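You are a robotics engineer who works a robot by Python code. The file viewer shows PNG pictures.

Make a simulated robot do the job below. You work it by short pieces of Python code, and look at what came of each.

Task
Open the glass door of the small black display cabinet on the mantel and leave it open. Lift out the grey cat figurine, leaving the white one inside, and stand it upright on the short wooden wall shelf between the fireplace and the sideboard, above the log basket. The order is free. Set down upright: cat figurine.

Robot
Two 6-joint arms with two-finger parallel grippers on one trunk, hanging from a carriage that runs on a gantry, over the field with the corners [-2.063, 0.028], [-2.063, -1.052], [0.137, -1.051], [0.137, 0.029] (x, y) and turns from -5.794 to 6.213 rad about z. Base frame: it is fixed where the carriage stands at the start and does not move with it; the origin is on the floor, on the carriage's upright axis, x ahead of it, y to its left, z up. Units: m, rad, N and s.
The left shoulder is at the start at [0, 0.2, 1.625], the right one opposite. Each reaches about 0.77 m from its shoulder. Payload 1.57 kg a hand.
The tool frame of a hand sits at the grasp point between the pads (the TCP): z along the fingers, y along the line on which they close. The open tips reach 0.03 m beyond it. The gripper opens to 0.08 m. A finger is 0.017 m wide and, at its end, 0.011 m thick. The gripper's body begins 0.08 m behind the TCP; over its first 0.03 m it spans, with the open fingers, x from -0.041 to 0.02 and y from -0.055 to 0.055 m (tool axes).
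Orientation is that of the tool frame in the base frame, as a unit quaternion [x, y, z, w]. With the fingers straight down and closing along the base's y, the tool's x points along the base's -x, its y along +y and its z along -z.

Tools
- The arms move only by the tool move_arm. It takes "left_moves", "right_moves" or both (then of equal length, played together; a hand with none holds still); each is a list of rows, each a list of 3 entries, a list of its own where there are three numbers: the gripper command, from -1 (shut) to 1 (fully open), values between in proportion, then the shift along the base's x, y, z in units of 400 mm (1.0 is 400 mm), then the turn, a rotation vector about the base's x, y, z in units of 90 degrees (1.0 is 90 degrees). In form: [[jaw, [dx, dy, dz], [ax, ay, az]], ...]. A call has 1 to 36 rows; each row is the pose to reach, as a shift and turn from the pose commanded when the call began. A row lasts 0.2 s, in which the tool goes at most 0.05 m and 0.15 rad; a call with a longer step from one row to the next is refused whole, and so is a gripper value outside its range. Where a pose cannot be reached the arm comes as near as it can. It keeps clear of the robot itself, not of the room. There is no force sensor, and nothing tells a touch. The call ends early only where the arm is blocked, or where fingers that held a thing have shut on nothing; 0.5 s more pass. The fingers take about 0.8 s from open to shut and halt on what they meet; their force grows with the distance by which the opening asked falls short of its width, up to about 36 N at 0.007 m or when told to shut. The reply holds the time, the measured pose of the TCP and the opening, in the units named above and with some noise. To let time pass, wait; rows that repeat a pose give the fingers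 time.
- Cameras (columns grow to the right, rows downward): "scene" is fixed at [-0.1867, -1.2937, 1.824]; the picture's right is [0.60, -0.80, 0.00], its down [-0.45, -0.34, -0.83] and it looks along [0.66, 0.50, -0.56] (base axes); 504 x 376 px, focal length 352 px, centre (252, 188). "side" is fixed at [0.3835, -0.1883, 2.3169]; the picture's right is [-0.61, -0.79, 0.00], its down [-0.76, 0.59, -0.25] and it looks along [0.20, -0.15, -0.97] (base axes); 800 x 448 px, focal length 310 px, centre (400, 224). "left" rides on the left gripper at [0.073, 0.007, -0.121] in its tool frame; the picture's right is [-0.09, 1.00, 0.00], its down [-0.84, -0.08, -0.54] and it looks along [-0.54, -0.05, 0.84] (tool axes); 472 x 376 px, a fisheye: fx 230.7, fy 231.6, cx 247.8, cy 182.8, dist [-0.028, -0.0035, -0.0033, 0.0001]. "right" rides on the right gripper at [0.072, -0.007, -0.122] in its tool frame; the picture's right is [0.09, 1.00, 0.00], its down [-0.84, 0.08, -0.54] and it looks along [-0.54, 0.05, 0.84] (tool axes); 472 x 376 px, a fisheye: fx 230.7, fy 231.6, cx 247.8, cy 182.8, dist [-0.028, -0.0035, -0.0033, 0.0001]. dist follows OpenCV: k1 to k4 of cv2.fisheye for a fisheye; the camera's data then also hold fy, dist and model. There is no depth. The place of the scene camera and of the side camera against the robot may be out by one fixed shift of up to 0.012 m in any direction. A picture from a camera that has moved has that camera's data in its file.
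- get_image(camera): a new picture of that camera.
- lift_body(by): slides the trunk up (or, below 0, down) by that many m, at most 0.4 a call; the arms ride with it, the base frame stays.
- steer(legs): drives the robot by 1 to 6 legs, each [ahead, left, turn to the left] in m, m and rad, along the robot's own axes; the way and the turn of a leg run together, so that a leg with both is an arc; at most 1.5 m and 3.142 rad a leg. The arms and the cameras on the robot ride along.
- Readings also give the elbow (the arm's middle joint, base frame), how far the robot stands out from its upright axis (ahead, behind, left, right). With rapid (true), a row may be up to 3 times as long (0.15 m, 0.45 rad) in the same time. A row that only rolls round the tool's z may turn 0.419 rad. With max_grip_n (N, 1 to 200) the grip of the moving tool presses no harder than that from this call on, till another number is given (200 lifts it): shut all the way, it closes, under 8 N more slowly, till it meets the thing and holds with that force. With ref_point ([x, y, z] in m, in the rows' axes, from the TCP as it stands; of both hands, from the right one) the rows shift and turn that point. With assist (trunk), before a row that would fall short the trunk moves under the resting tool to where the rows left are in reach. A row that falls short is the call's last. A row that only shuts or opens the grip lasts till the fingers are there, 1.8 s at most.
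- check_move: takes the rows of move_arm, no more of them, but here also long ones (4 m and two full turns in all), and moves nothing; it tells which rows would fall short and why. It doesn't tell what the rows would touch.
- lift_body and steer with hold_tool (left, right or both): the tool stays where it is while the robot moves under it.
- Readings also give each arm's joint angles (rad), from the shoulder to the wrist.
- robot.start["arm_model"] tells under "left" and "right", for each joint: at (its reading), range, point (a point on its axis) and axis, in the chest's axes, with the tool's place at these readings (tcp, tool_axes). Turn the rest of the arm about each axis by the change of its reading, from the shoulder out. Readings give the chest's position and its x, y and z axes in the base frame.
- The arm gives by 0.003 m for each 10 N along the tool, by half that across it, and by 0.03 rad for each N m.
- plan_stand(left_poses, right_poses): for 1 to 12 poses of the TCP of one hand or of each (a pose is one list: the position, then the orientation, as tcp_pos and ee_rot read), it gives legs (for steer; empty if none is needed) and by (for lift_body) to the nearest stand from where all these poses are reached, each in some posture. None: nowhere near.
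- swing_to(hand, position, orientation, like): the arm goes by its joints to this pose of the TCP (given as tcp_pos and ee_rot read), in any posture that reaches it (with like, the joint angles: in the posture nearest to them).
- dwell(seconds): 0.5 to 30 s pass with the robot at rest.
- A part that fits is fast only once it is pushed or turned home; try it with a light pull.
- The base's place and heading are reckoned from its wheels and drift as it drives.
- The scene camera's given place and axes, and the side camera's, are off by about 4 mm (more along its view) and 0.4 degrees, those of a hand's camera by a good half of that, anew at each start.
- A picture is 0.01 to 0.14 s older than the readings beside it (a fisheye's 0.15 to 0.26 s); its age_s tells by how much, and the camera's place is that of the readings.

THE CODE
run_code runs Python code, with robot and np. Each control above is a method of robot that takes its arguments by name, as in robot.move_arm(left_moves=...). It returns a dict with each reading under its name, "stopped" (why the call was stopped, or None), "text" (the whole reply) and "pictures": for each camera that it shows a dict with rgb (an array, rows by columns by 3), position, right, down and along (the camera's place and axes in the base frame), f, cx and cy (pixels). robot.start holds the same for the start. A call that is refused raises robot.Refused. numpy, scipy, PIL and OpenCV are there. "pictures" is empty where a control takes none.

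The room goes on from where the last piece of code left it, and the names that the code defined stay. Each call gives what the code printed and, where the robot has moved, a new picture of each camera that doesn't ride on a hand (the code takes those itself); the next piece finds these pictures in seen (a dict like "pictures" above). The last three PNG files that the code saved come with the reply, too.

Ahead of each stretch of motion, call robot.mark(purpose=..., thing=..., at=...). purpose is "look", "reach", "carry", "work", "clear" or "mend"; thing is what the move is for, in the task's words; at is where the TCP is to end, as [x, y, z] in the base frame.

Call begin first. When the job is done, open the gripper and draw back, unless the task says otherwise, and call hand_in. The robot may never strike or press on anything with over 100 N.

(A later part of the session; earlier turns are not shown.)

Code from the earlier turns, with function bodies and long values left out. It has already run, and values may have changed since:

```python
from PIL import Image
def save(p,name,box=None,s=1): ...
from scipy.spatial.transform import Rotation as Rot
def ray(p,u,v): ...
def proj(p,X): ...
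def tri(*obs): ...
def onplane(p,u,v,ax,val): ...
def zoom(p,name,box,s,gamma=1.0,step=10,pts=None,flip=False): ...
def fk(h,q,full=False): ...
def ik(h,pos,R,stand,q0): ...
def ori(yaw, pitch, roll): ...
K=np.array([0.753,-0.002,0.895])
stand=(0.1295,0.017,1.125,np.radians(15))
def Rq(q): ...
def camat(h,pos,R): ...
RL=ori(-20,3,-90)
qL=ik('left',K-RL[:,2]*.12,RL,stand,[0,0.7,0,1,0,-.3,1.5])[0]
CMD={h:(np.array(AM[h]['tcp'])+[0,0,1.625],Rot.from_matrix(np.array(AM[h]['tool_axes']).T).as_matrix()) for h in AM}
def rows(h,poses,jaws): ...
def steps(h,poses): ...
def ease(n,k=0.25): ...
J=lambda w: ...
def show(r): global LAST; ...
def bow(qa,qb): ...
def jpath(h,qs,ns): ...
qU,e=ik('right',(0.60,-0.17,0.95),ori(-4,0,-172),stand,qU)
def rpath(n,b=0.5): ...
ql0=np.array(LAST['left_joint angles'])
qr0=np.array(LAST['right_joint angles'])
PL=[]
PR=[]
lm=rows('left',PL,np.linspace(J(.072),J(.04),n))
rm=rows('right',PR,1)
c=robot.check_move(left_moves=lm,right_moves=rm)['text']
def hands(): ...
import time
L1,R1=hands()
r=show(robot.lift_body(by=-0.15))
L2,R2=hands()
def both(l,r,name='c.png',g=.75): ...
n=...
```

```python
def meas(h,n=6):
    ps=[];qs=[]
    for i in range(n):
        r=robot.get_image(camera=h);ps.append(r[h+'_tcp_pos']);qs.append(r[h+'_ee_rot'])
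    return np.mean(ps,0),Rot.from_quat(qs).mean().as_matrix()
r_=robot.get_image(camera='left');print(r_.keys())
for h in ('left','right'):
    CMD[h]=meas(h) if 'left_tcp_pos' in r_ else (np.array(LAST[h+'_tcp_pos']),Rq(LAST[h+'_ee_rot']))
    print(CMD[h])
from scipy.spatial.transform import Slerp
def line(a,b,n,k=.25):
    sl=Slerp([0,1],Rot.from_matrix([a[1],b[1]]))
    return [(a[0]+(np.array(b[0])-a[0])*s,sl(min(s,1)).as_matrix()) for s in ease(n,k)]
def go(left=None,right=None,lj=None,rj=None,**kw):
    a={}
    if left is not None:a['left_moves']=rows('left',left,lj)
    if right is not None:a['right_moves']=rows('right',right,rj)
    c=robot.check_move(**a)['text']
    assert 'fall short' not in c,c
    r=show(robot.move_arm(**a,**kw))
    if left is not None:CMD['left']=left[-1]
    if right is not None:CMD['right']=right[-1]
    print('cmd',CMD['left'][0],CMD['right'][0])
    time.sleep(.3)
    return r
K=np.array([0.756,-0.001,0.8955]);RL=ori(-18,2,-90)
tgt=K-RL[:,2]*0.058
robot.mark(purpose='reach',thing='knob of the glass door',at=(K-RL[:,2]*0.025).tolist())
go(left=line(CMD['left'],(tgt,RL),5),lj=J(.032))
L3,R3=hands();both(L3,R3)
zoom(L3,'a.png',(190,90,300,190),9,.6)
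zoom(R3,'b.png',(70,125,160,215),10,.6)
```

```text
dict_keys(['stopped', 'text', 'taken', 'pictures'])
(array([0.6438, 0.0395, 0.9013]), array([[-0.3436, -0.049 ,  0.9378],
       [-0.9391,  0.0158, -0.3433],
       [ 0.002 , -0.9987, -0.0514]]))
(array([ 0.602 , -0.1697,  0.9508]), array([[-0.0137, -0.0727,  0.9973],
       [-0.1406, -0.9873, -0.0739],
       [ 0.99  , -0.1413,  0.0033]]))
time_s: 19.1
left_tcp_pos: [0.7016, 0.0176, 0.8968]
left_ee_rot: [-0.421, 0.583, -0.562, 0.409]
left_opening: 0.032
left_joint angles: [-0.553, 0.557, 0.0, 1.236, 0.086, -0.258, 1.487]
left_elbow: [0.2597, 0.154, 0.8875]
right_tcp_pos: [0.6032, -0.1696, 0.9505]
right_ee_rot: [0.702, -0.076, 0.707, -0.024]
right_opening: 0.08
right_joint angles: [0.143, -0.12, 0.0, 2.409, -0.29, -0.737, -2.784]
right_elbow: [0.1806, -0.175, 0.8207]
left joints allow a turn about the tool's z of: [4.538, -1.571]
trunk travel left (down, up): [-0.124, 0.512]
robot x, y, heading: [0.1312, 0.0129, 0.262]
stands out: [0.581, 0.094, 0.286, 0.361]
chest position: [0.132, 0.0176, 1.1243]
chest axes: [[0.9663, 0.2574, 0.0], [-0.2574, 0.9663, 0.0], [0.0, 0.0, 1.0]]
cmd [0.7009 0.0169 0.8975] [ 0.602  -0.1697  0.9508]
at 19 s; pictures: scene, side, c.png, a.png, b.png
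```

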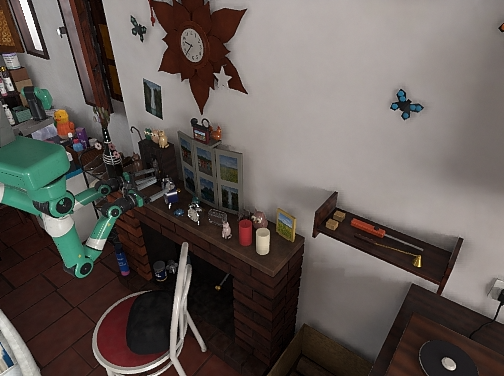

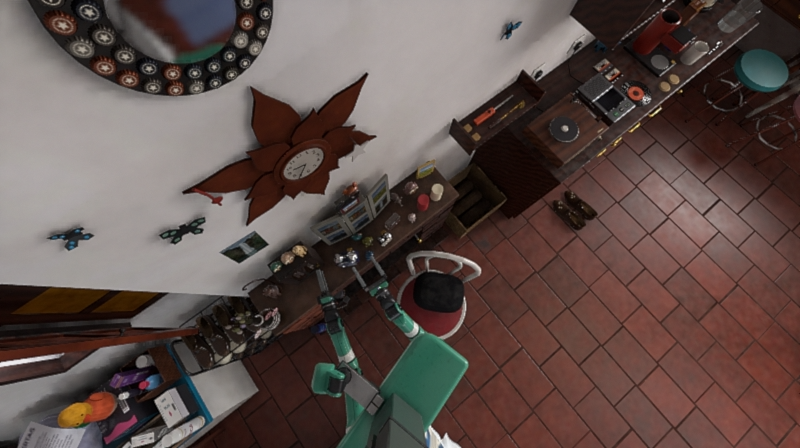

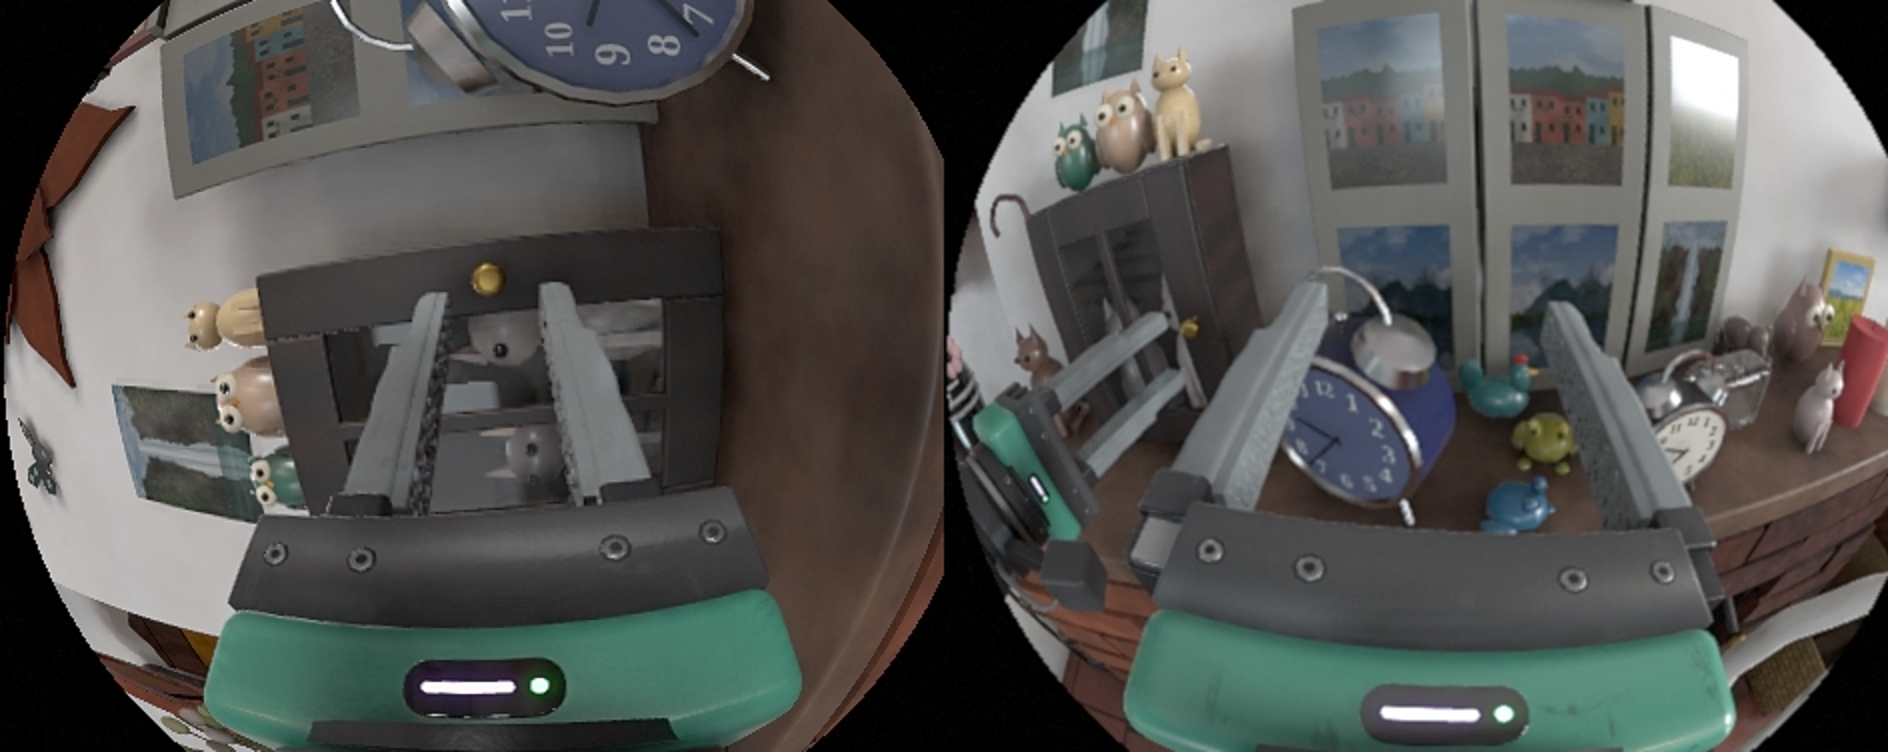

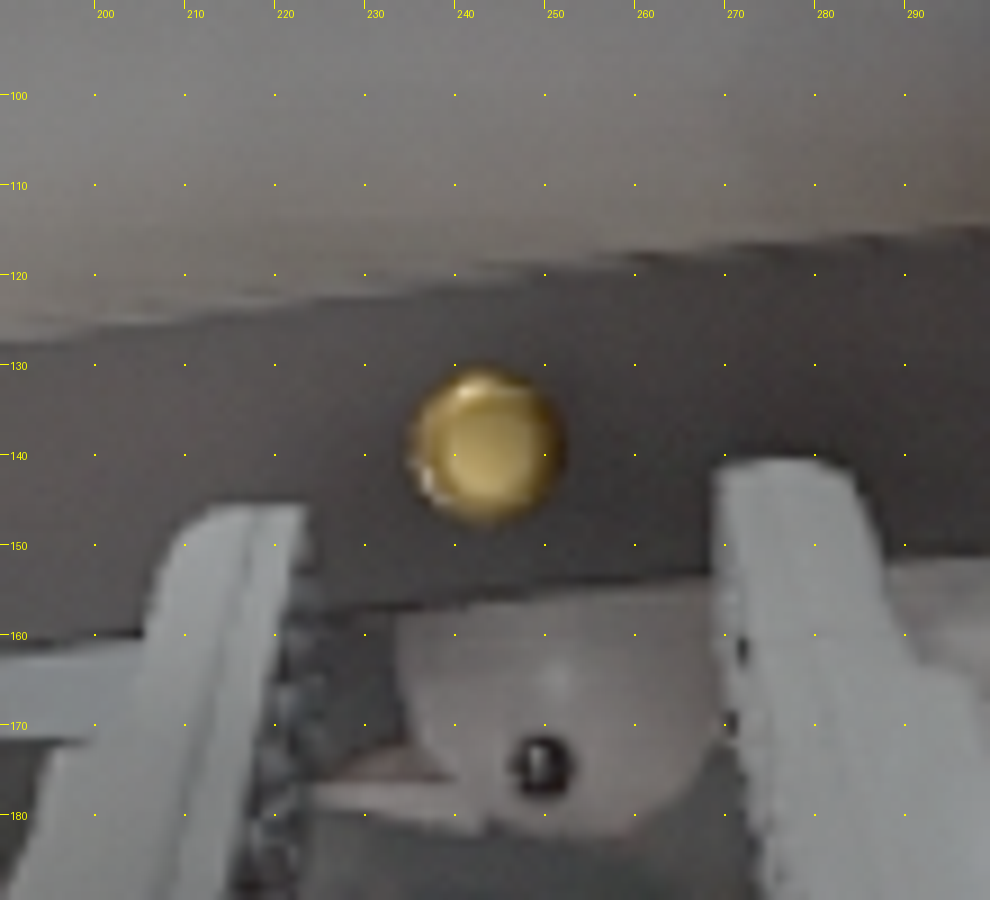

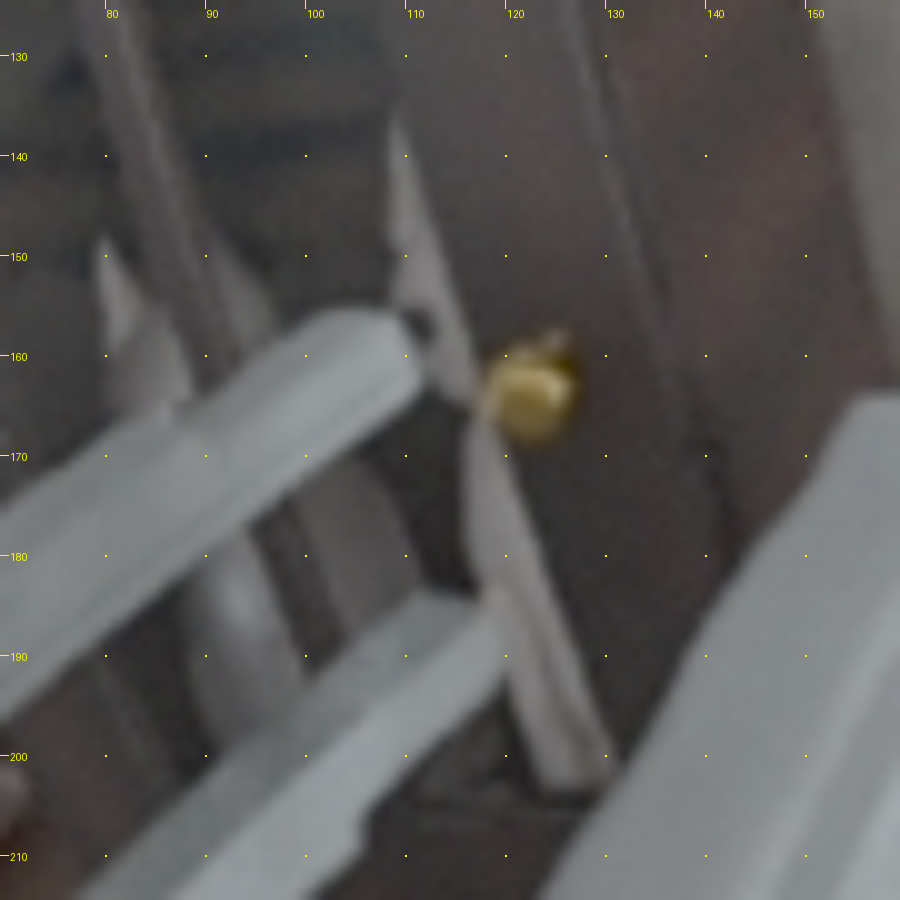

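```python
k3=tri((L3,243.6,139),(R3,122.8,164));t1=tri((L3,223.3,146),(R3,112,162.5));t2=tri((L3,269,141.5),(R3,117.3,185))
print(k3,t1,t2)
p,R=CMD['left']
for X in (k3,t1,t2):print(R.T@(X[0]-p))
print(tri((L1,369.8,112.3),(L2,246,118),(L3,243.6,139)))
print('door corner',tri((L2,151,119.7),(R2,117.5,80)),tri((L2,179,143),(R2,103.5,109)),'eye',tri((L2,263.5,194.3),(R2,88.5,167)),tri((L2,250.5,151),(R2,111.5,158)),'earL',tri((L2,243.7,208.5),(R2,79.7,149)))
for h,P in (('left',L3),('right',R3)):
    p,R=np.array(LAST[h+'_tcp_pos']),Rq(LAST[h+'_ee_rot']);w=LAST[h+'_opening']/2
    print(h,[proj(P,p+R@[x,s*w,.03]) for s in(-1,1) for x in (0,.005)])
print('gap',onplane(R2,121.5,79.5,1,-0.0165),'corner',onplane(R2,117.5,80,1,-0.0165),'back',onplane(R2,141.5,73,1,-.0165),'left top',onplane(R2,41,110,0,.765))
```

```text
(array([ 0.7497, -0.0011,  0.8977]), [0.0003, 0.0003]) (array([0.7269, 0.001 , 0.9123]), [0.0, 0.0]) (array([0.7214, 0.0009, 0.8806]), [0.0006, 0.0006])
[ 0.002 -0.002  0.052]
[ 0.0071 -0.0158  0.0291]
[0.0089 0.0161 0.025 ]
(array([ 0.7539, -0.0012,  0.8967]), [0.0001, 0.0014, 0.0013])
door corner (array([ 0.7671, -0.0153,  1.0113]), [0.0034, 0.0034]) (array([0.7674, 0.0174, 0.9776]), [0.0019, 0.0019]) eye (array([0.7869, 0.0946, 0.8839]), [0.0017, 0.0017]) (array([0.7844, 0.0378, 0.8948]), [0.0014, 0.0014]) earL (array([0.8078, 0.1183, 0.9122]), [0.0022, 0.0022])
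left [array([225.574 , 155.0307]), array([224.6444, 148.8379]), array([269.3698, 151.4158]), array([269.032, 145.12 ])]
right [array([194.5963, 148.1668]), array([194.5418, 141.9267]), array([301.6087, 157.2071]), array([302.9233, 151.2246])]
gap [ 0.7723 -0.0165  1.0129] corner [ 0.7601 -0.0165  1.0141] back [ 0.8506 -0.0165  1.0128] left top [0.765  0.1509 1.0109]
at 19 s; pictures: none, as the robot has not moved
```

```python
p,R=CMD['left'];tgt=p+R@[0.001,-0.0012,0.031]
P=line(CMD['left'],(tgt,R),4)
robot.mark(purpose='reach',thing='knob of the glass door',at=tgt.tolist())
go(left=P+[P[-1]],lj=[J(.032),J(.03),J(.027),J(.025),-1],max_grip_n=9)
L4,R4=hands();both(L4,R4)
zoom(L4,'a.png',(190,100,300,200),9,.6)
zoom(R4,'b.png',(70,125,160,215),10,.6)
```

```text
time_s: 21.6
left_tcp_pos: [0.7302, 0.0064, 0.898]
left_ee_rot: [-0.421, 0.581, -0.563, 0.409]
left_opening: 0.0136
left_joint angles: [-0.559, 0.689, 0.0, 0.991, 0.124, -0.141, 1.445]
left_elbow: [0.2854, 0.1443, 0.9126]
right_tcp_pos: [0.6031, -0.1696, 0.9504]
right_ee_rot: [0.702, -0.076, 0.707, -0.024]
right_opening: 0.08
right_joint angles: [0.143, -0.12, 0.0, 2.409, -0.288, -0.737, -2.784]
right_elbow: [0.1806, -0.175, 0.8207]
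left joints allow a turn about the tool's z of: [4.538, -1.571]
trunk travel left (down, up): [-0.124, 0.512]
robot x, y, heading: [0.1312, 0.0129, 0.262]
stands out: [0.606, 0.094, 0.287, 0.361]
chest position: [0.132, 0.0176, 1.1244]
chest axes: [[0.9663, 0.2574, 0.0], [-0.2574, 0.9663, 0.0], [0.0, 0.0, 1.0]]
cmd [0.7301 0.0064 0.8976] [ 0.602  -0.1697  0.9508]
at 22 s; pictures: scene, side, c.png, a.png, b.png
```

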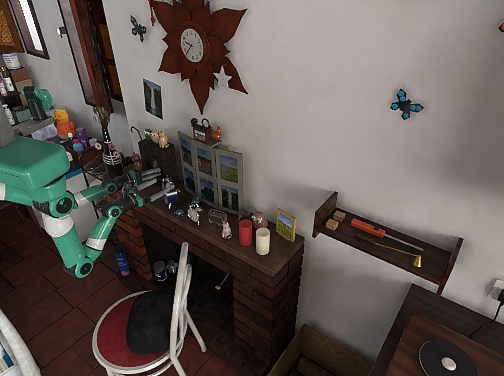

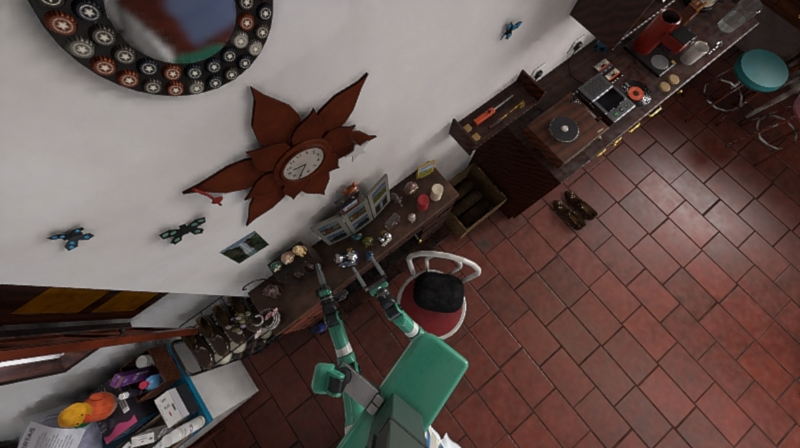

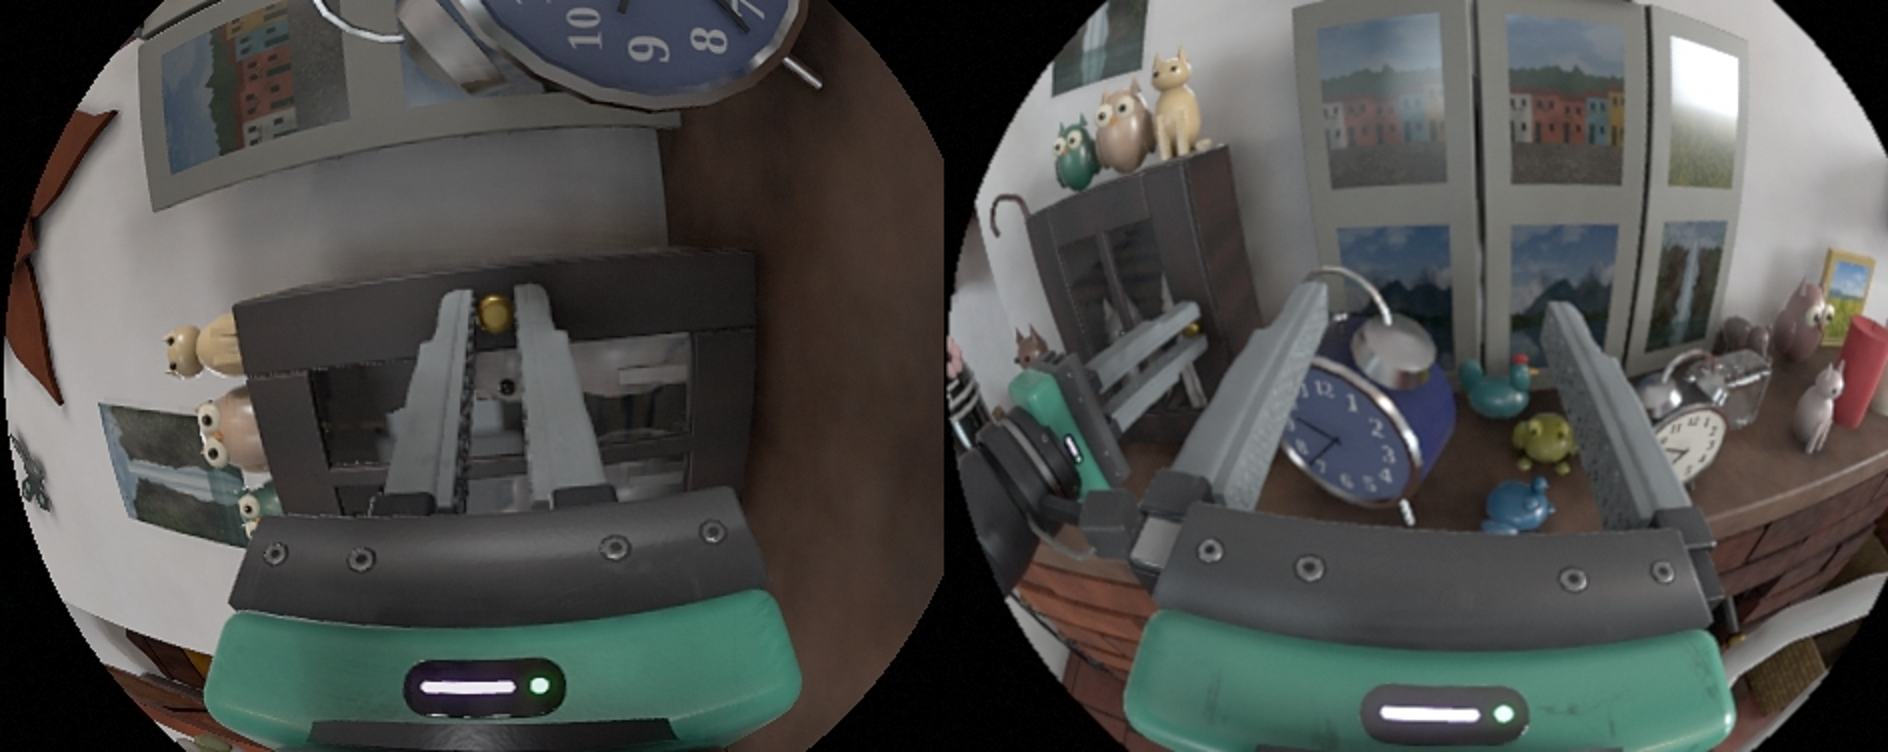

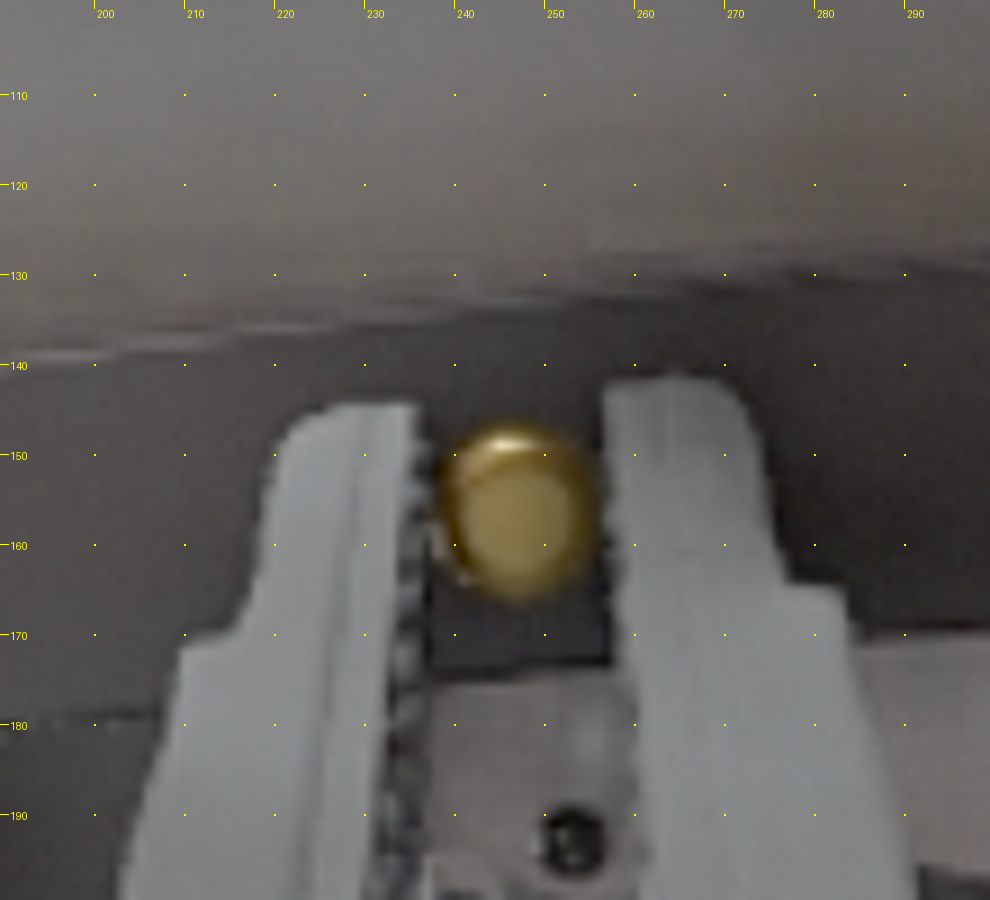

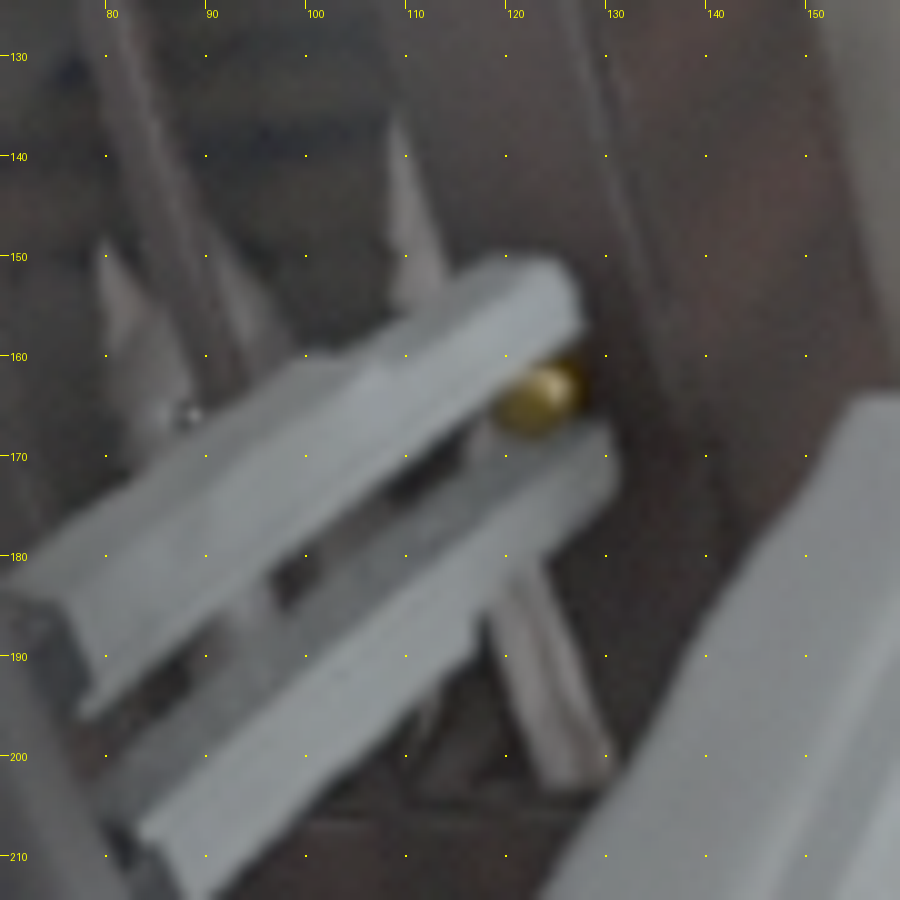

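```python
p,R=CMD['left'];K0=p+R@[0,0,.023];H=np.array([0.772,0.147,K0[2]]);print(K0)
def doorpose(a,H=H,K0=K0):
    k=H+Rot.from_euler('z',-a,degrees=True).apply(K0-H);R=ori(np.interp(a,[0,60,110],[-18,-29,-30]),2,-90)
    return k-R@[0,0,.023],R
P=[doorpose(50*s) for s in ease(15,.25)]
robot.mark(purpose='work',thing='glass door of the display cabinet',at=P[-1][0].tolist())
go(left=P,lj=-1)
L5,R5=hands();both(L5,R5)
zoom(L5,'a.png',(190,100,300,200),9,.6)
zoom(R5,'b.png',(0,60,170,260),5,.6)
```

```text
[ 0.7519 -0.0007  0.8968]
time_s: 25.0
left_tcp_pos: [0.6223, 0.0756, 0.8994]
left_ee_rot: [-0.372, 0.614, -0.597, 0.359]
left_opening: 0.0136
left_joint angles: [-0.347, 0.281, 0.0, 1.695, 0.784, -0.581, 0.867]
left_elbow: [0.1979, 0.1987, 0.8447]
right_tcp_pos: [0.6018, -0.1697, 0.9498]
right_ee_rot: [0.702, -0.077, 0.707, -0.022]
right_opening: 0.08
right_joint angles: [0.143, -0.12, 0.0, 2.409, -0.288, -0.737, -2.784]
right_elbow: [0.1806, -0.175, 0.8207]
left joints allow a turn about the tool's z of: [3.84, -2.094]
trunk travel left (down, up): [-0.124, 0.512]
robot x, y, heading: [0.1312, 0.0129, 0.262]
stands out: [0.517, 0.094, 0.28, 0.361]
chest position: [0.1314, 0.0183, 1.1256]
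chest axes: [[0.9663, 0.2574, -0.0007], [-0.2574, 0.9663, -0.0004], [0.0006, 0.0006, 1.0]]
cmd [0.6255 0.0779 0.8976] [ 0.602  -0.1697  0.9508]
at 25 s; pictures: scene, side, c.png, a.png, b.png
```

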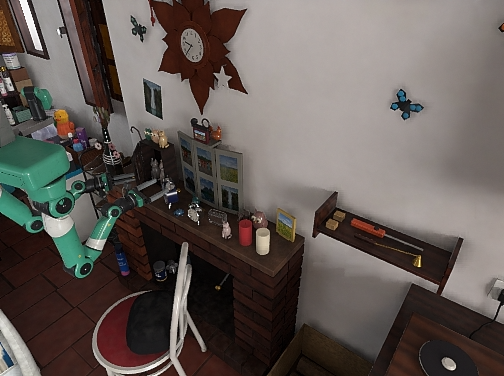

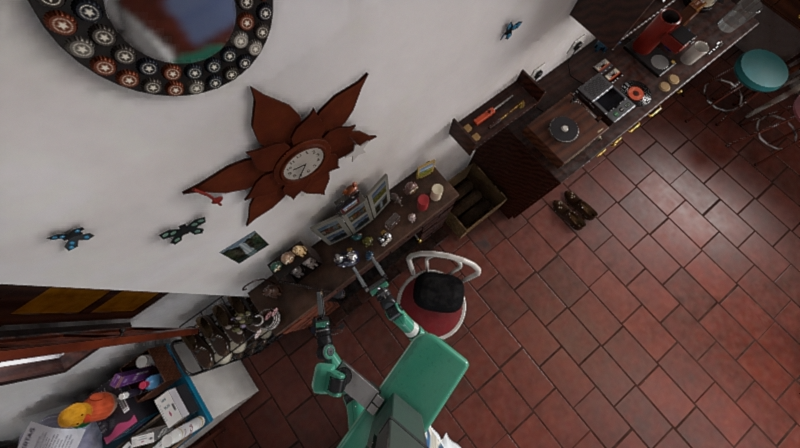

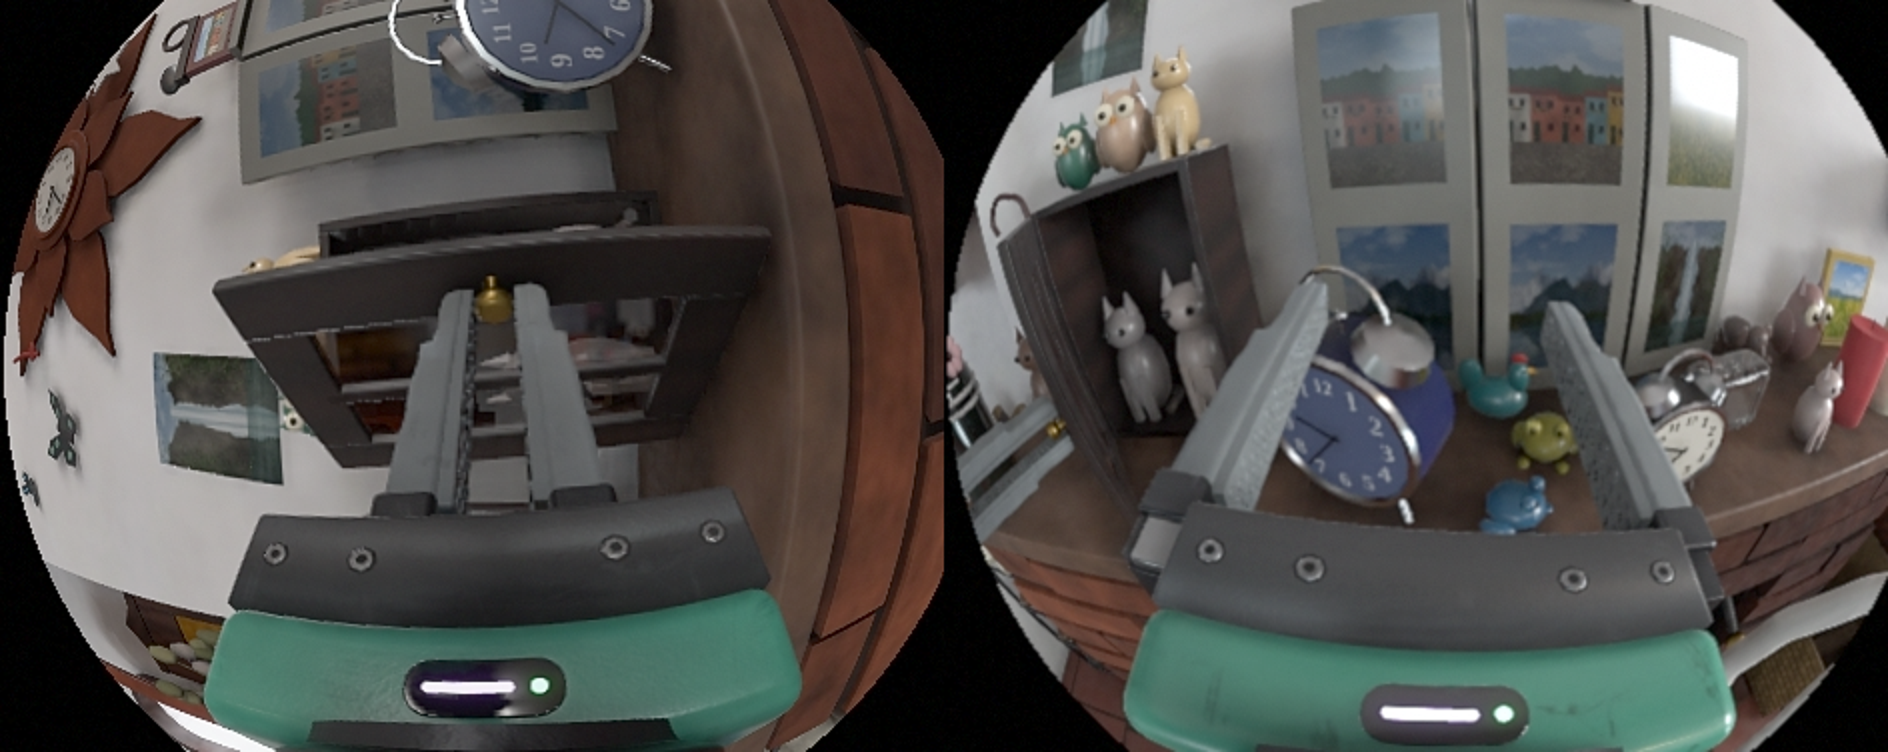

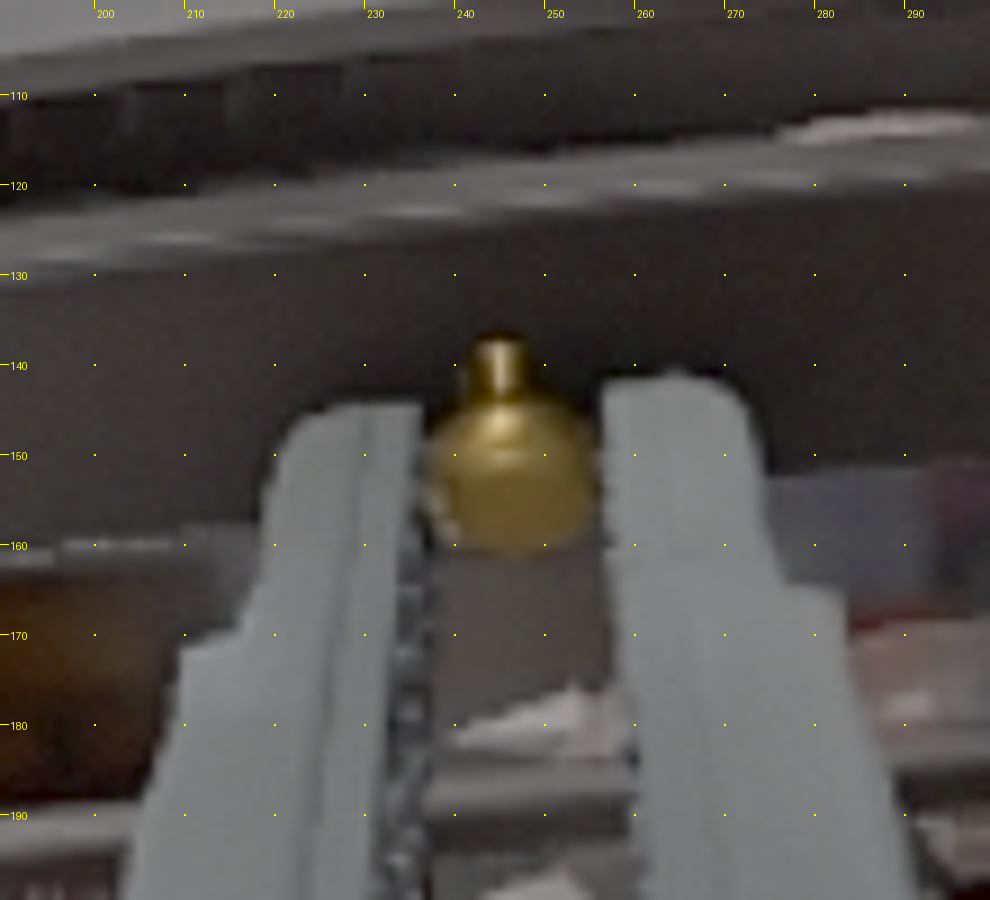

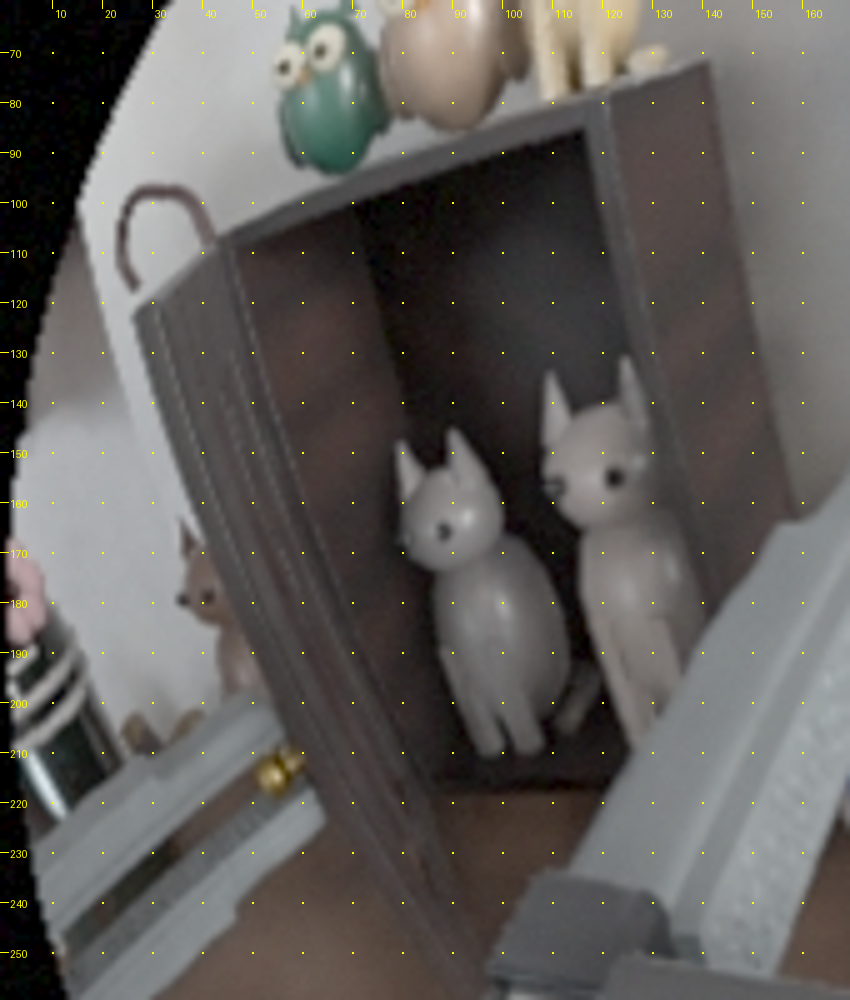

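```python
ka=tri((L4,246.5,156.5),(R4,122.8,164));kb=tri((L5,246,152),(R5,55,214));print(ka,kb)
pm,Rm=np.array(LAST['left_tcp_pos']),Rq(LAST['left_ee_rot']);print(Rm.T@(kb[0]-pm))
print(ori(-18,2,-90).T@(ka[0]-[0.7302,0.0064,0.898]))
for Hh in [(0.772,0.147),(0.765,0.147),(0.765,0.151),(0.762,0.149)]:
    print(Hh,np.linalg.norm(ka[0][:2]-Hh),np.linalg.norm(kb[0][:2]-Hh))
print('outer hinge top',onplane(L5,171,233,2,1.009),'bottom',onplane(L5,340,220,2,.782),'free top',onplane(L5,107,145,2,1.009),'free bot',onplane(L5,384.5,117,2,.782))
print(tri((L5,107,145),(R5,26.5,122)))
```

```text
(array([ 0.749 , -0.002 ,  0.8975]), [0.0004, 0.0004]) (array([0.6427, 0.0598, 0.897 ]), [0.0008, 0.0008])
[0.0045 0.0016 0.0255]
[ 0.0022 -0.0002  0.0205]
(0.772, 0.147) 0.15076471735787522 0.15595617974290082
(0.765, 0.147) 0.14985659811966906 0.15020362845151242
(0.765, 0.151) 0.1538343264684446 0.15256057813209806
(0.762, 0.149) 0.1515585695366646 0.14896016245963212
outer hinge top [0.7658 0.149  1.009 ] bottom [0.7652 0.1521 0.782 ] free top [0.6429 0.0394 1.009 ] free bot [0.6438 0.0382 0.782 ]
(array([0.6407, 0.0405, 1.0096]), [0.002, 0.002])
at 25 s; pictures: none, as the robot has not moved
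```

```python
off=np.array([.002,0,.027]);H=np.array([0.766,0.149,0]);k5=pm+Rm@off;k5[2]=CMD['left'][0][2]+(Rm@off)[2]
v=k5-H;v[:2]*=1-0.0008/np.linalg.norm(v[:2])
def doorpose(a):
    k=H+Rot.from_euler('z',-(a-48),degrees=True).apply(v);R=ori(np.interp(a,[48,75,110],[-27.2,-32,-31]),2,-90)
    return k-R@off,R
P=[doorpose(48+50*s) for s in ease(14,.25)]
print(P[-1][0],ik('left',*P[-1],stand,LAST['left_joint angles']))
robot.mark(purpose='work',thing='glass door of the display cabinet',at=P[-1][0].tolist())
go(left=P,lj=-1)
L6,R6=hands();both(L6,R6)
zoom(L6,'a.png',(150,30,350,190),6,.55)
zoom(R6,'b.png',(30,110,160,230),8,.55)
```

```text
[0.5999 0.2007 0.8978] (array([ 0.0539,  0.2873,  0.    ,  1.6872,  1.2088, -0.947 ,  0.5344]), np.float64(5.688833609567724e-08))
time_s: 28.5
left_tcp_pos: [0.5979, 0.2, 0.8977]
left_ee_rot: [-0.35, 0.624, -0.61, 0.342]
left_opening: 0.0136
left_joint angles: [0.059, 0.271, 0.0, 1.702, 1.227, -0.946, 0.522]
left_elbow: [0.1911, 0.2444, 0.8422]
right_tcp_pos: [0.6024, -0.1683, 0.9506]
right_ee_rot: [0.702, -0.077, 0.707, -0.023]
right_opening: 0.08
right_joint angles: [0.143, -0.12, 0.0, 2.409, -0.29, -0.737, -2.784]
right_elbow: [0.1806, -0.175, 0.8207]
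left joints allow a turn about the tool's z of: [3.491, -2.443]
trunk travel left (down, up): [-0.124, 0.512]
robot x, y, heading: [0.1311, 0.0129, 0.262]
stands out: [0.524, 0.094, 0.278, 0.36]
chest position: [0.1311, 0.0175, 1.1248]
chest axes: [[0.9663, 0.2575, -0.0003], [-0.2575, 0.9663, 0.0003], [0.0003, -0.0002, 1.0]]
cmd [0.5999 0.2007 0.8978] [ 0.602  -0.1697  0.9508]
at 28 s; pictures: scene, side, c.png, a.png, b.png
```

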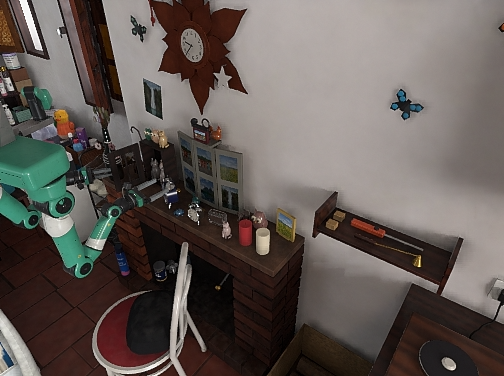

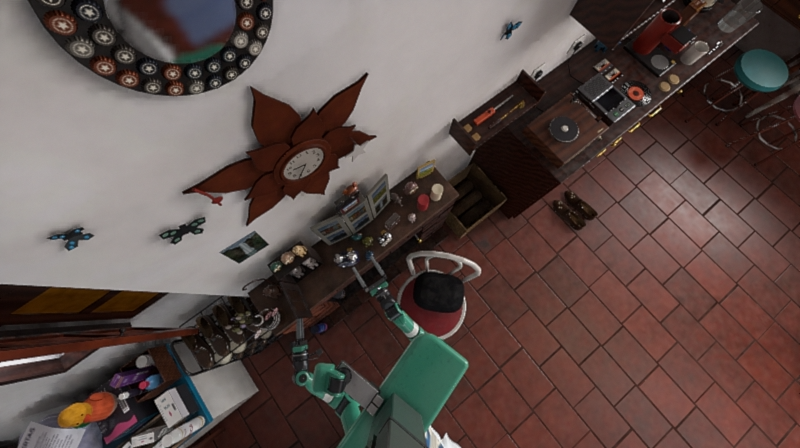

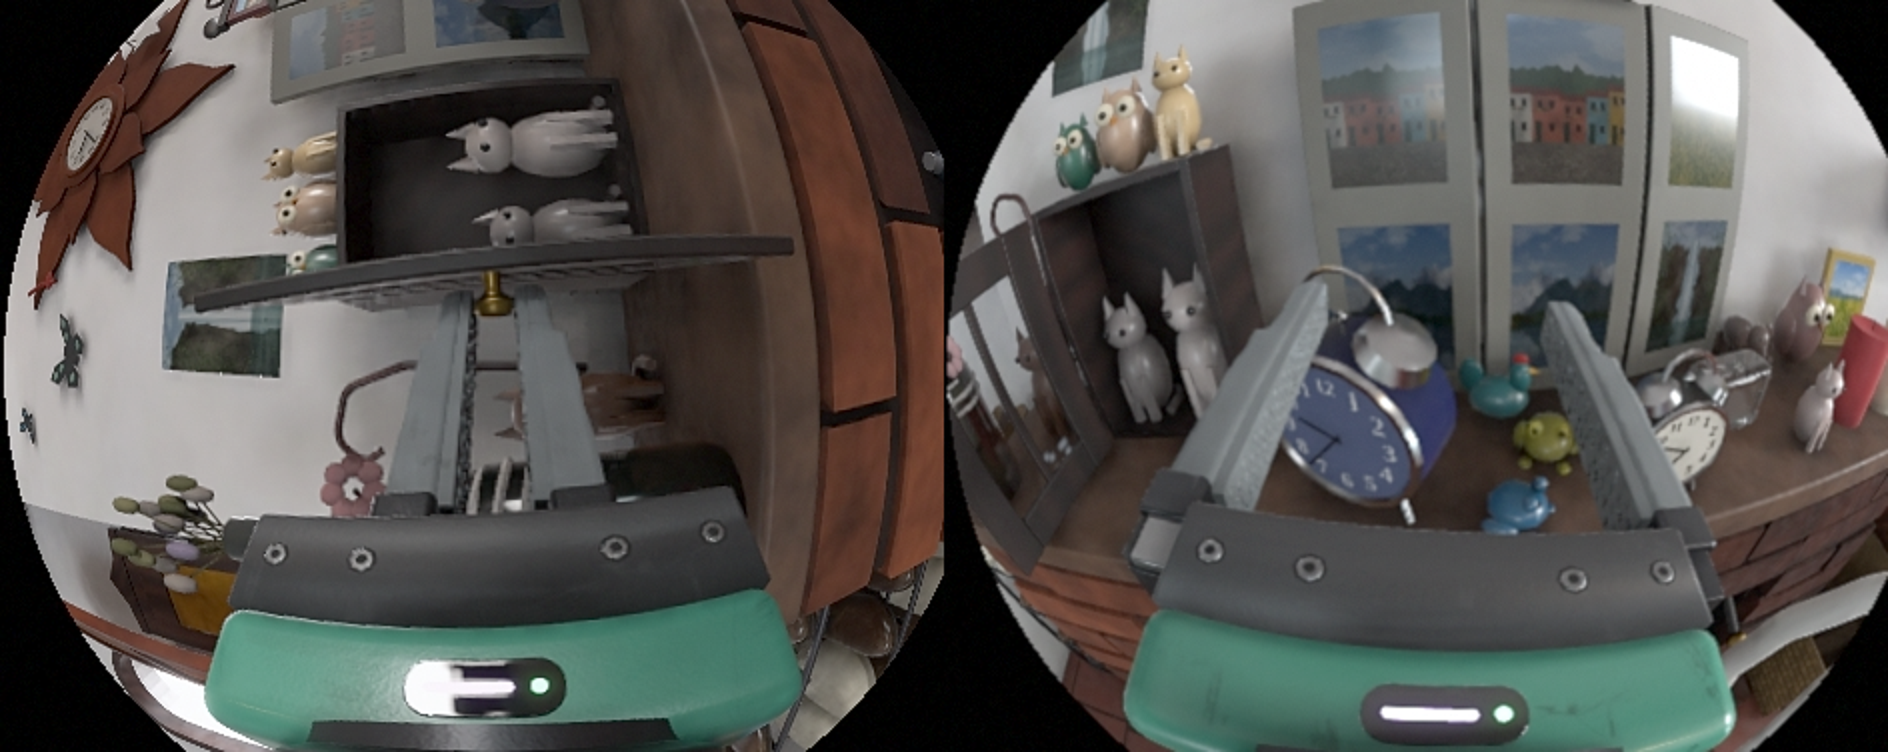

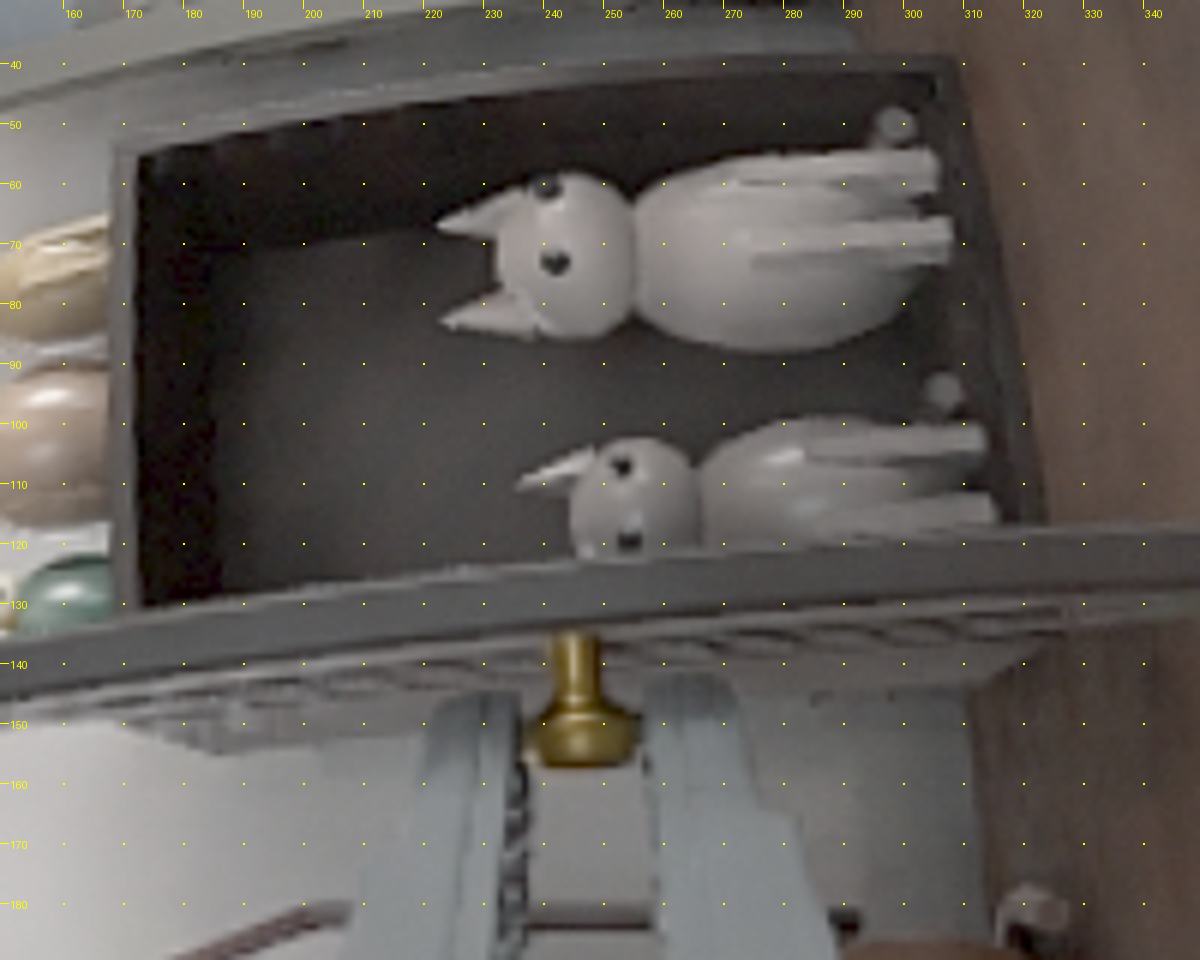

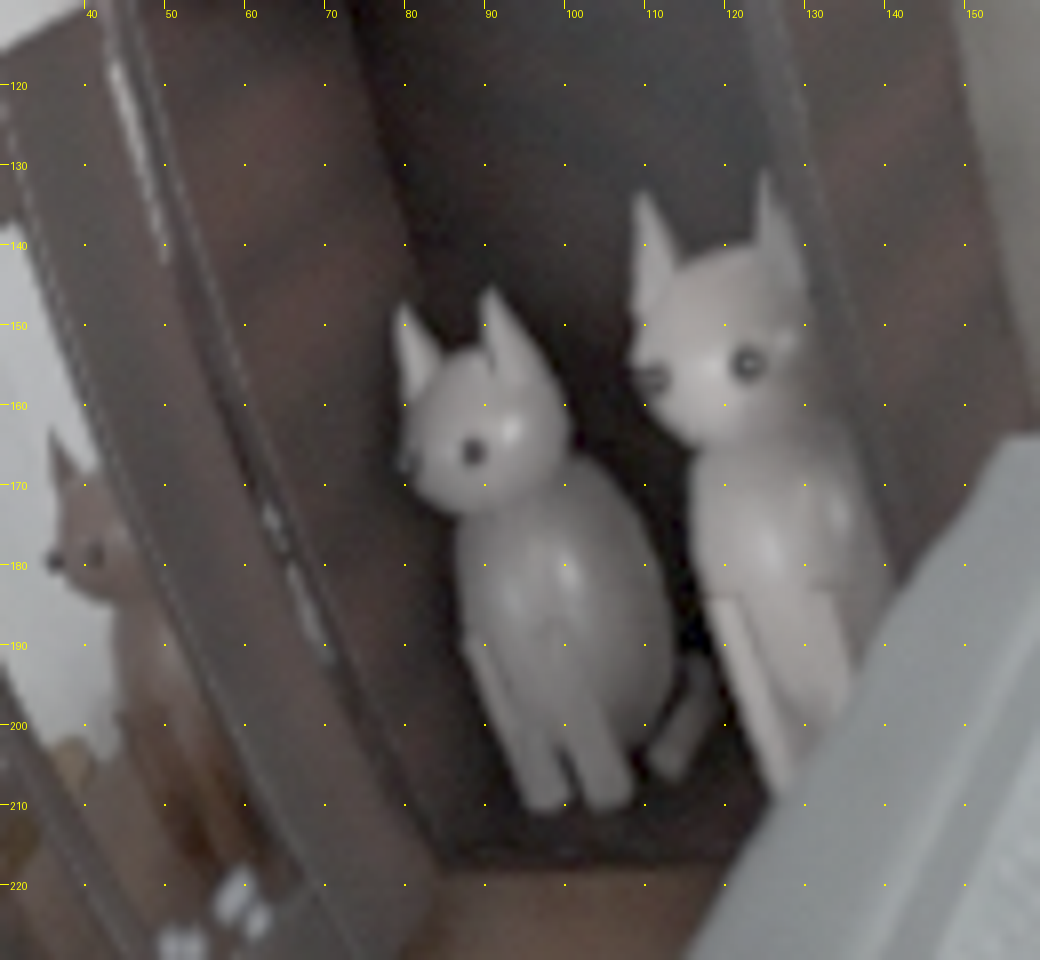

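```python
G={}
for n,a,b in [('g eyeR',(253.2,107),(88.6,166)),('g eyeL',(254.3,119.4),(80.3,167.3)),('g earR',(235,110.7),(90.5,145)),('g head',(255.3,115.5),(90,163.3)),('g footR',(313.5,102.5),(105.5,209.3)),('g footL',(315.7,114),(97.8,209.7)),('g tail',(306.7,94.3),(112.5,204.7)),
 ('w eyeL',(242,73),(111.3,157)),('w eyeR',(241,60.7),(122.7,154.8)),('w earL',(222.5,83.3),(109.5,133)),('w earR',(222,67.2),(125,130.5)),('w head',(244,72),(120.5,152.5)),('inner top right',(172.3,55.5),(116.5,85))]:
    G[n],e=tri((L6,*a),(R6,*b));print(n,G[n],e)
for x in (.772,.775):
    print(x,'inner left top',onplane(R5,46,109,0,x),'inner left bottom',onplane(R6,85,215,0,x),'left edge',onplane(R6,60,160,0,x),'floor right',onplane(L6,306,41.5,0,x))
print('back left corner',onplane(R6,74,115,1,.139))
def ang(p,a,b): return np.arccos(ray(p,*a)[1]@ray(p,*b)[1]/np.linalg.norm(ray(p,*a)[1])/np.linalg.norm(ray(p,*b)[1]))
for P,a,b,c in [(R6,(79.3,166),(100.5,160.5),G['g head']),(R6,(87.5,188),(112,180),G['g head']-[0,0,.045]),(L2,(265,182.5),(267,213),G['g head']),(L1,(363,172),(362,199),G['g head']),(L6,(244.5,116),(266,115),G['g head']),(L6,(243,58),(245,86),G['w head']),(L6,(276,55),(278,88),G['w head']-[-.005,0,.05]),(L6,(255.3,63.5),(255.3,82.3),G['w head'])]:
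    print(ang(P,a,b)*np.linalg.norm(c-P['position']))
print(R6['rgb'][178:195,92:108].mean((0,1)),R6['rgb'][168:182,119:133].mean((0,1)))
```

```text
g eyeR [0.7926 0.0979 0.884 ] [0.0004, 0.0004]
g eyeL [0.7914 0.1179 0.8845] [0.0002, 0.0002]
g earR [0.8142 0.0946 0.9135] [0.0, 0.0]
g head [0.81   0.1068 0.8814] [0.0007, 0.0007]
g footR [0.7896 0.0973 0.7912] [0.0, 0.0]
g footL [0.7886 0.1164 0.7913] [0.0005, 0.0005]
g tail [0.7959 0.0806 0.7974] [0.0009, 0.0009]
w eyeL [0.7885 0.0401 0.8957] [0.0006, 0.0006]
w eyeR [0.7886 0.0172 0.8959] [0.0001, 0.0001]
w earL [0.8109 0.0445 0.9294] [0.0007, 0.0007]
w earR [0.8106 0.0134 0.9286] [0.0006, 0.0006]
w head [0.806  0.0303 0.8932] [0.0001, 0.0001]
inner top right [ 0.7753 -0.0068  1.0058] [0.0003, 0.0003]
0.772 inner left top [0.772  0.1429 1.0078] inner left bottom [0.772  0.1417 0.7929] left edge [0.772  0.1442 0.913 ] floor right [ 0.772  -0.0056  0.7892]
0.775 inner left top [0.775  0.146  1.0077] inner left bottom [0.775  0.1448 0.7905] left edge [0.775  0.1474 0.9119] floor right [ 0.775  -0.0076  0.7882]
back left corner [0.8442 0.139  0.9703]
0.043941780980620265
0.05346252867402337
0.042277925227946746
0.040686312969815286
0.03381652039237251
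0.04827161368077602
0.05775238482460261
0.03230997763492539
[71.8603 69.6949 69.6029] [105.4082 101.8776 100.9745]
at 28 s; pictures: none, as the robot has not moved
```

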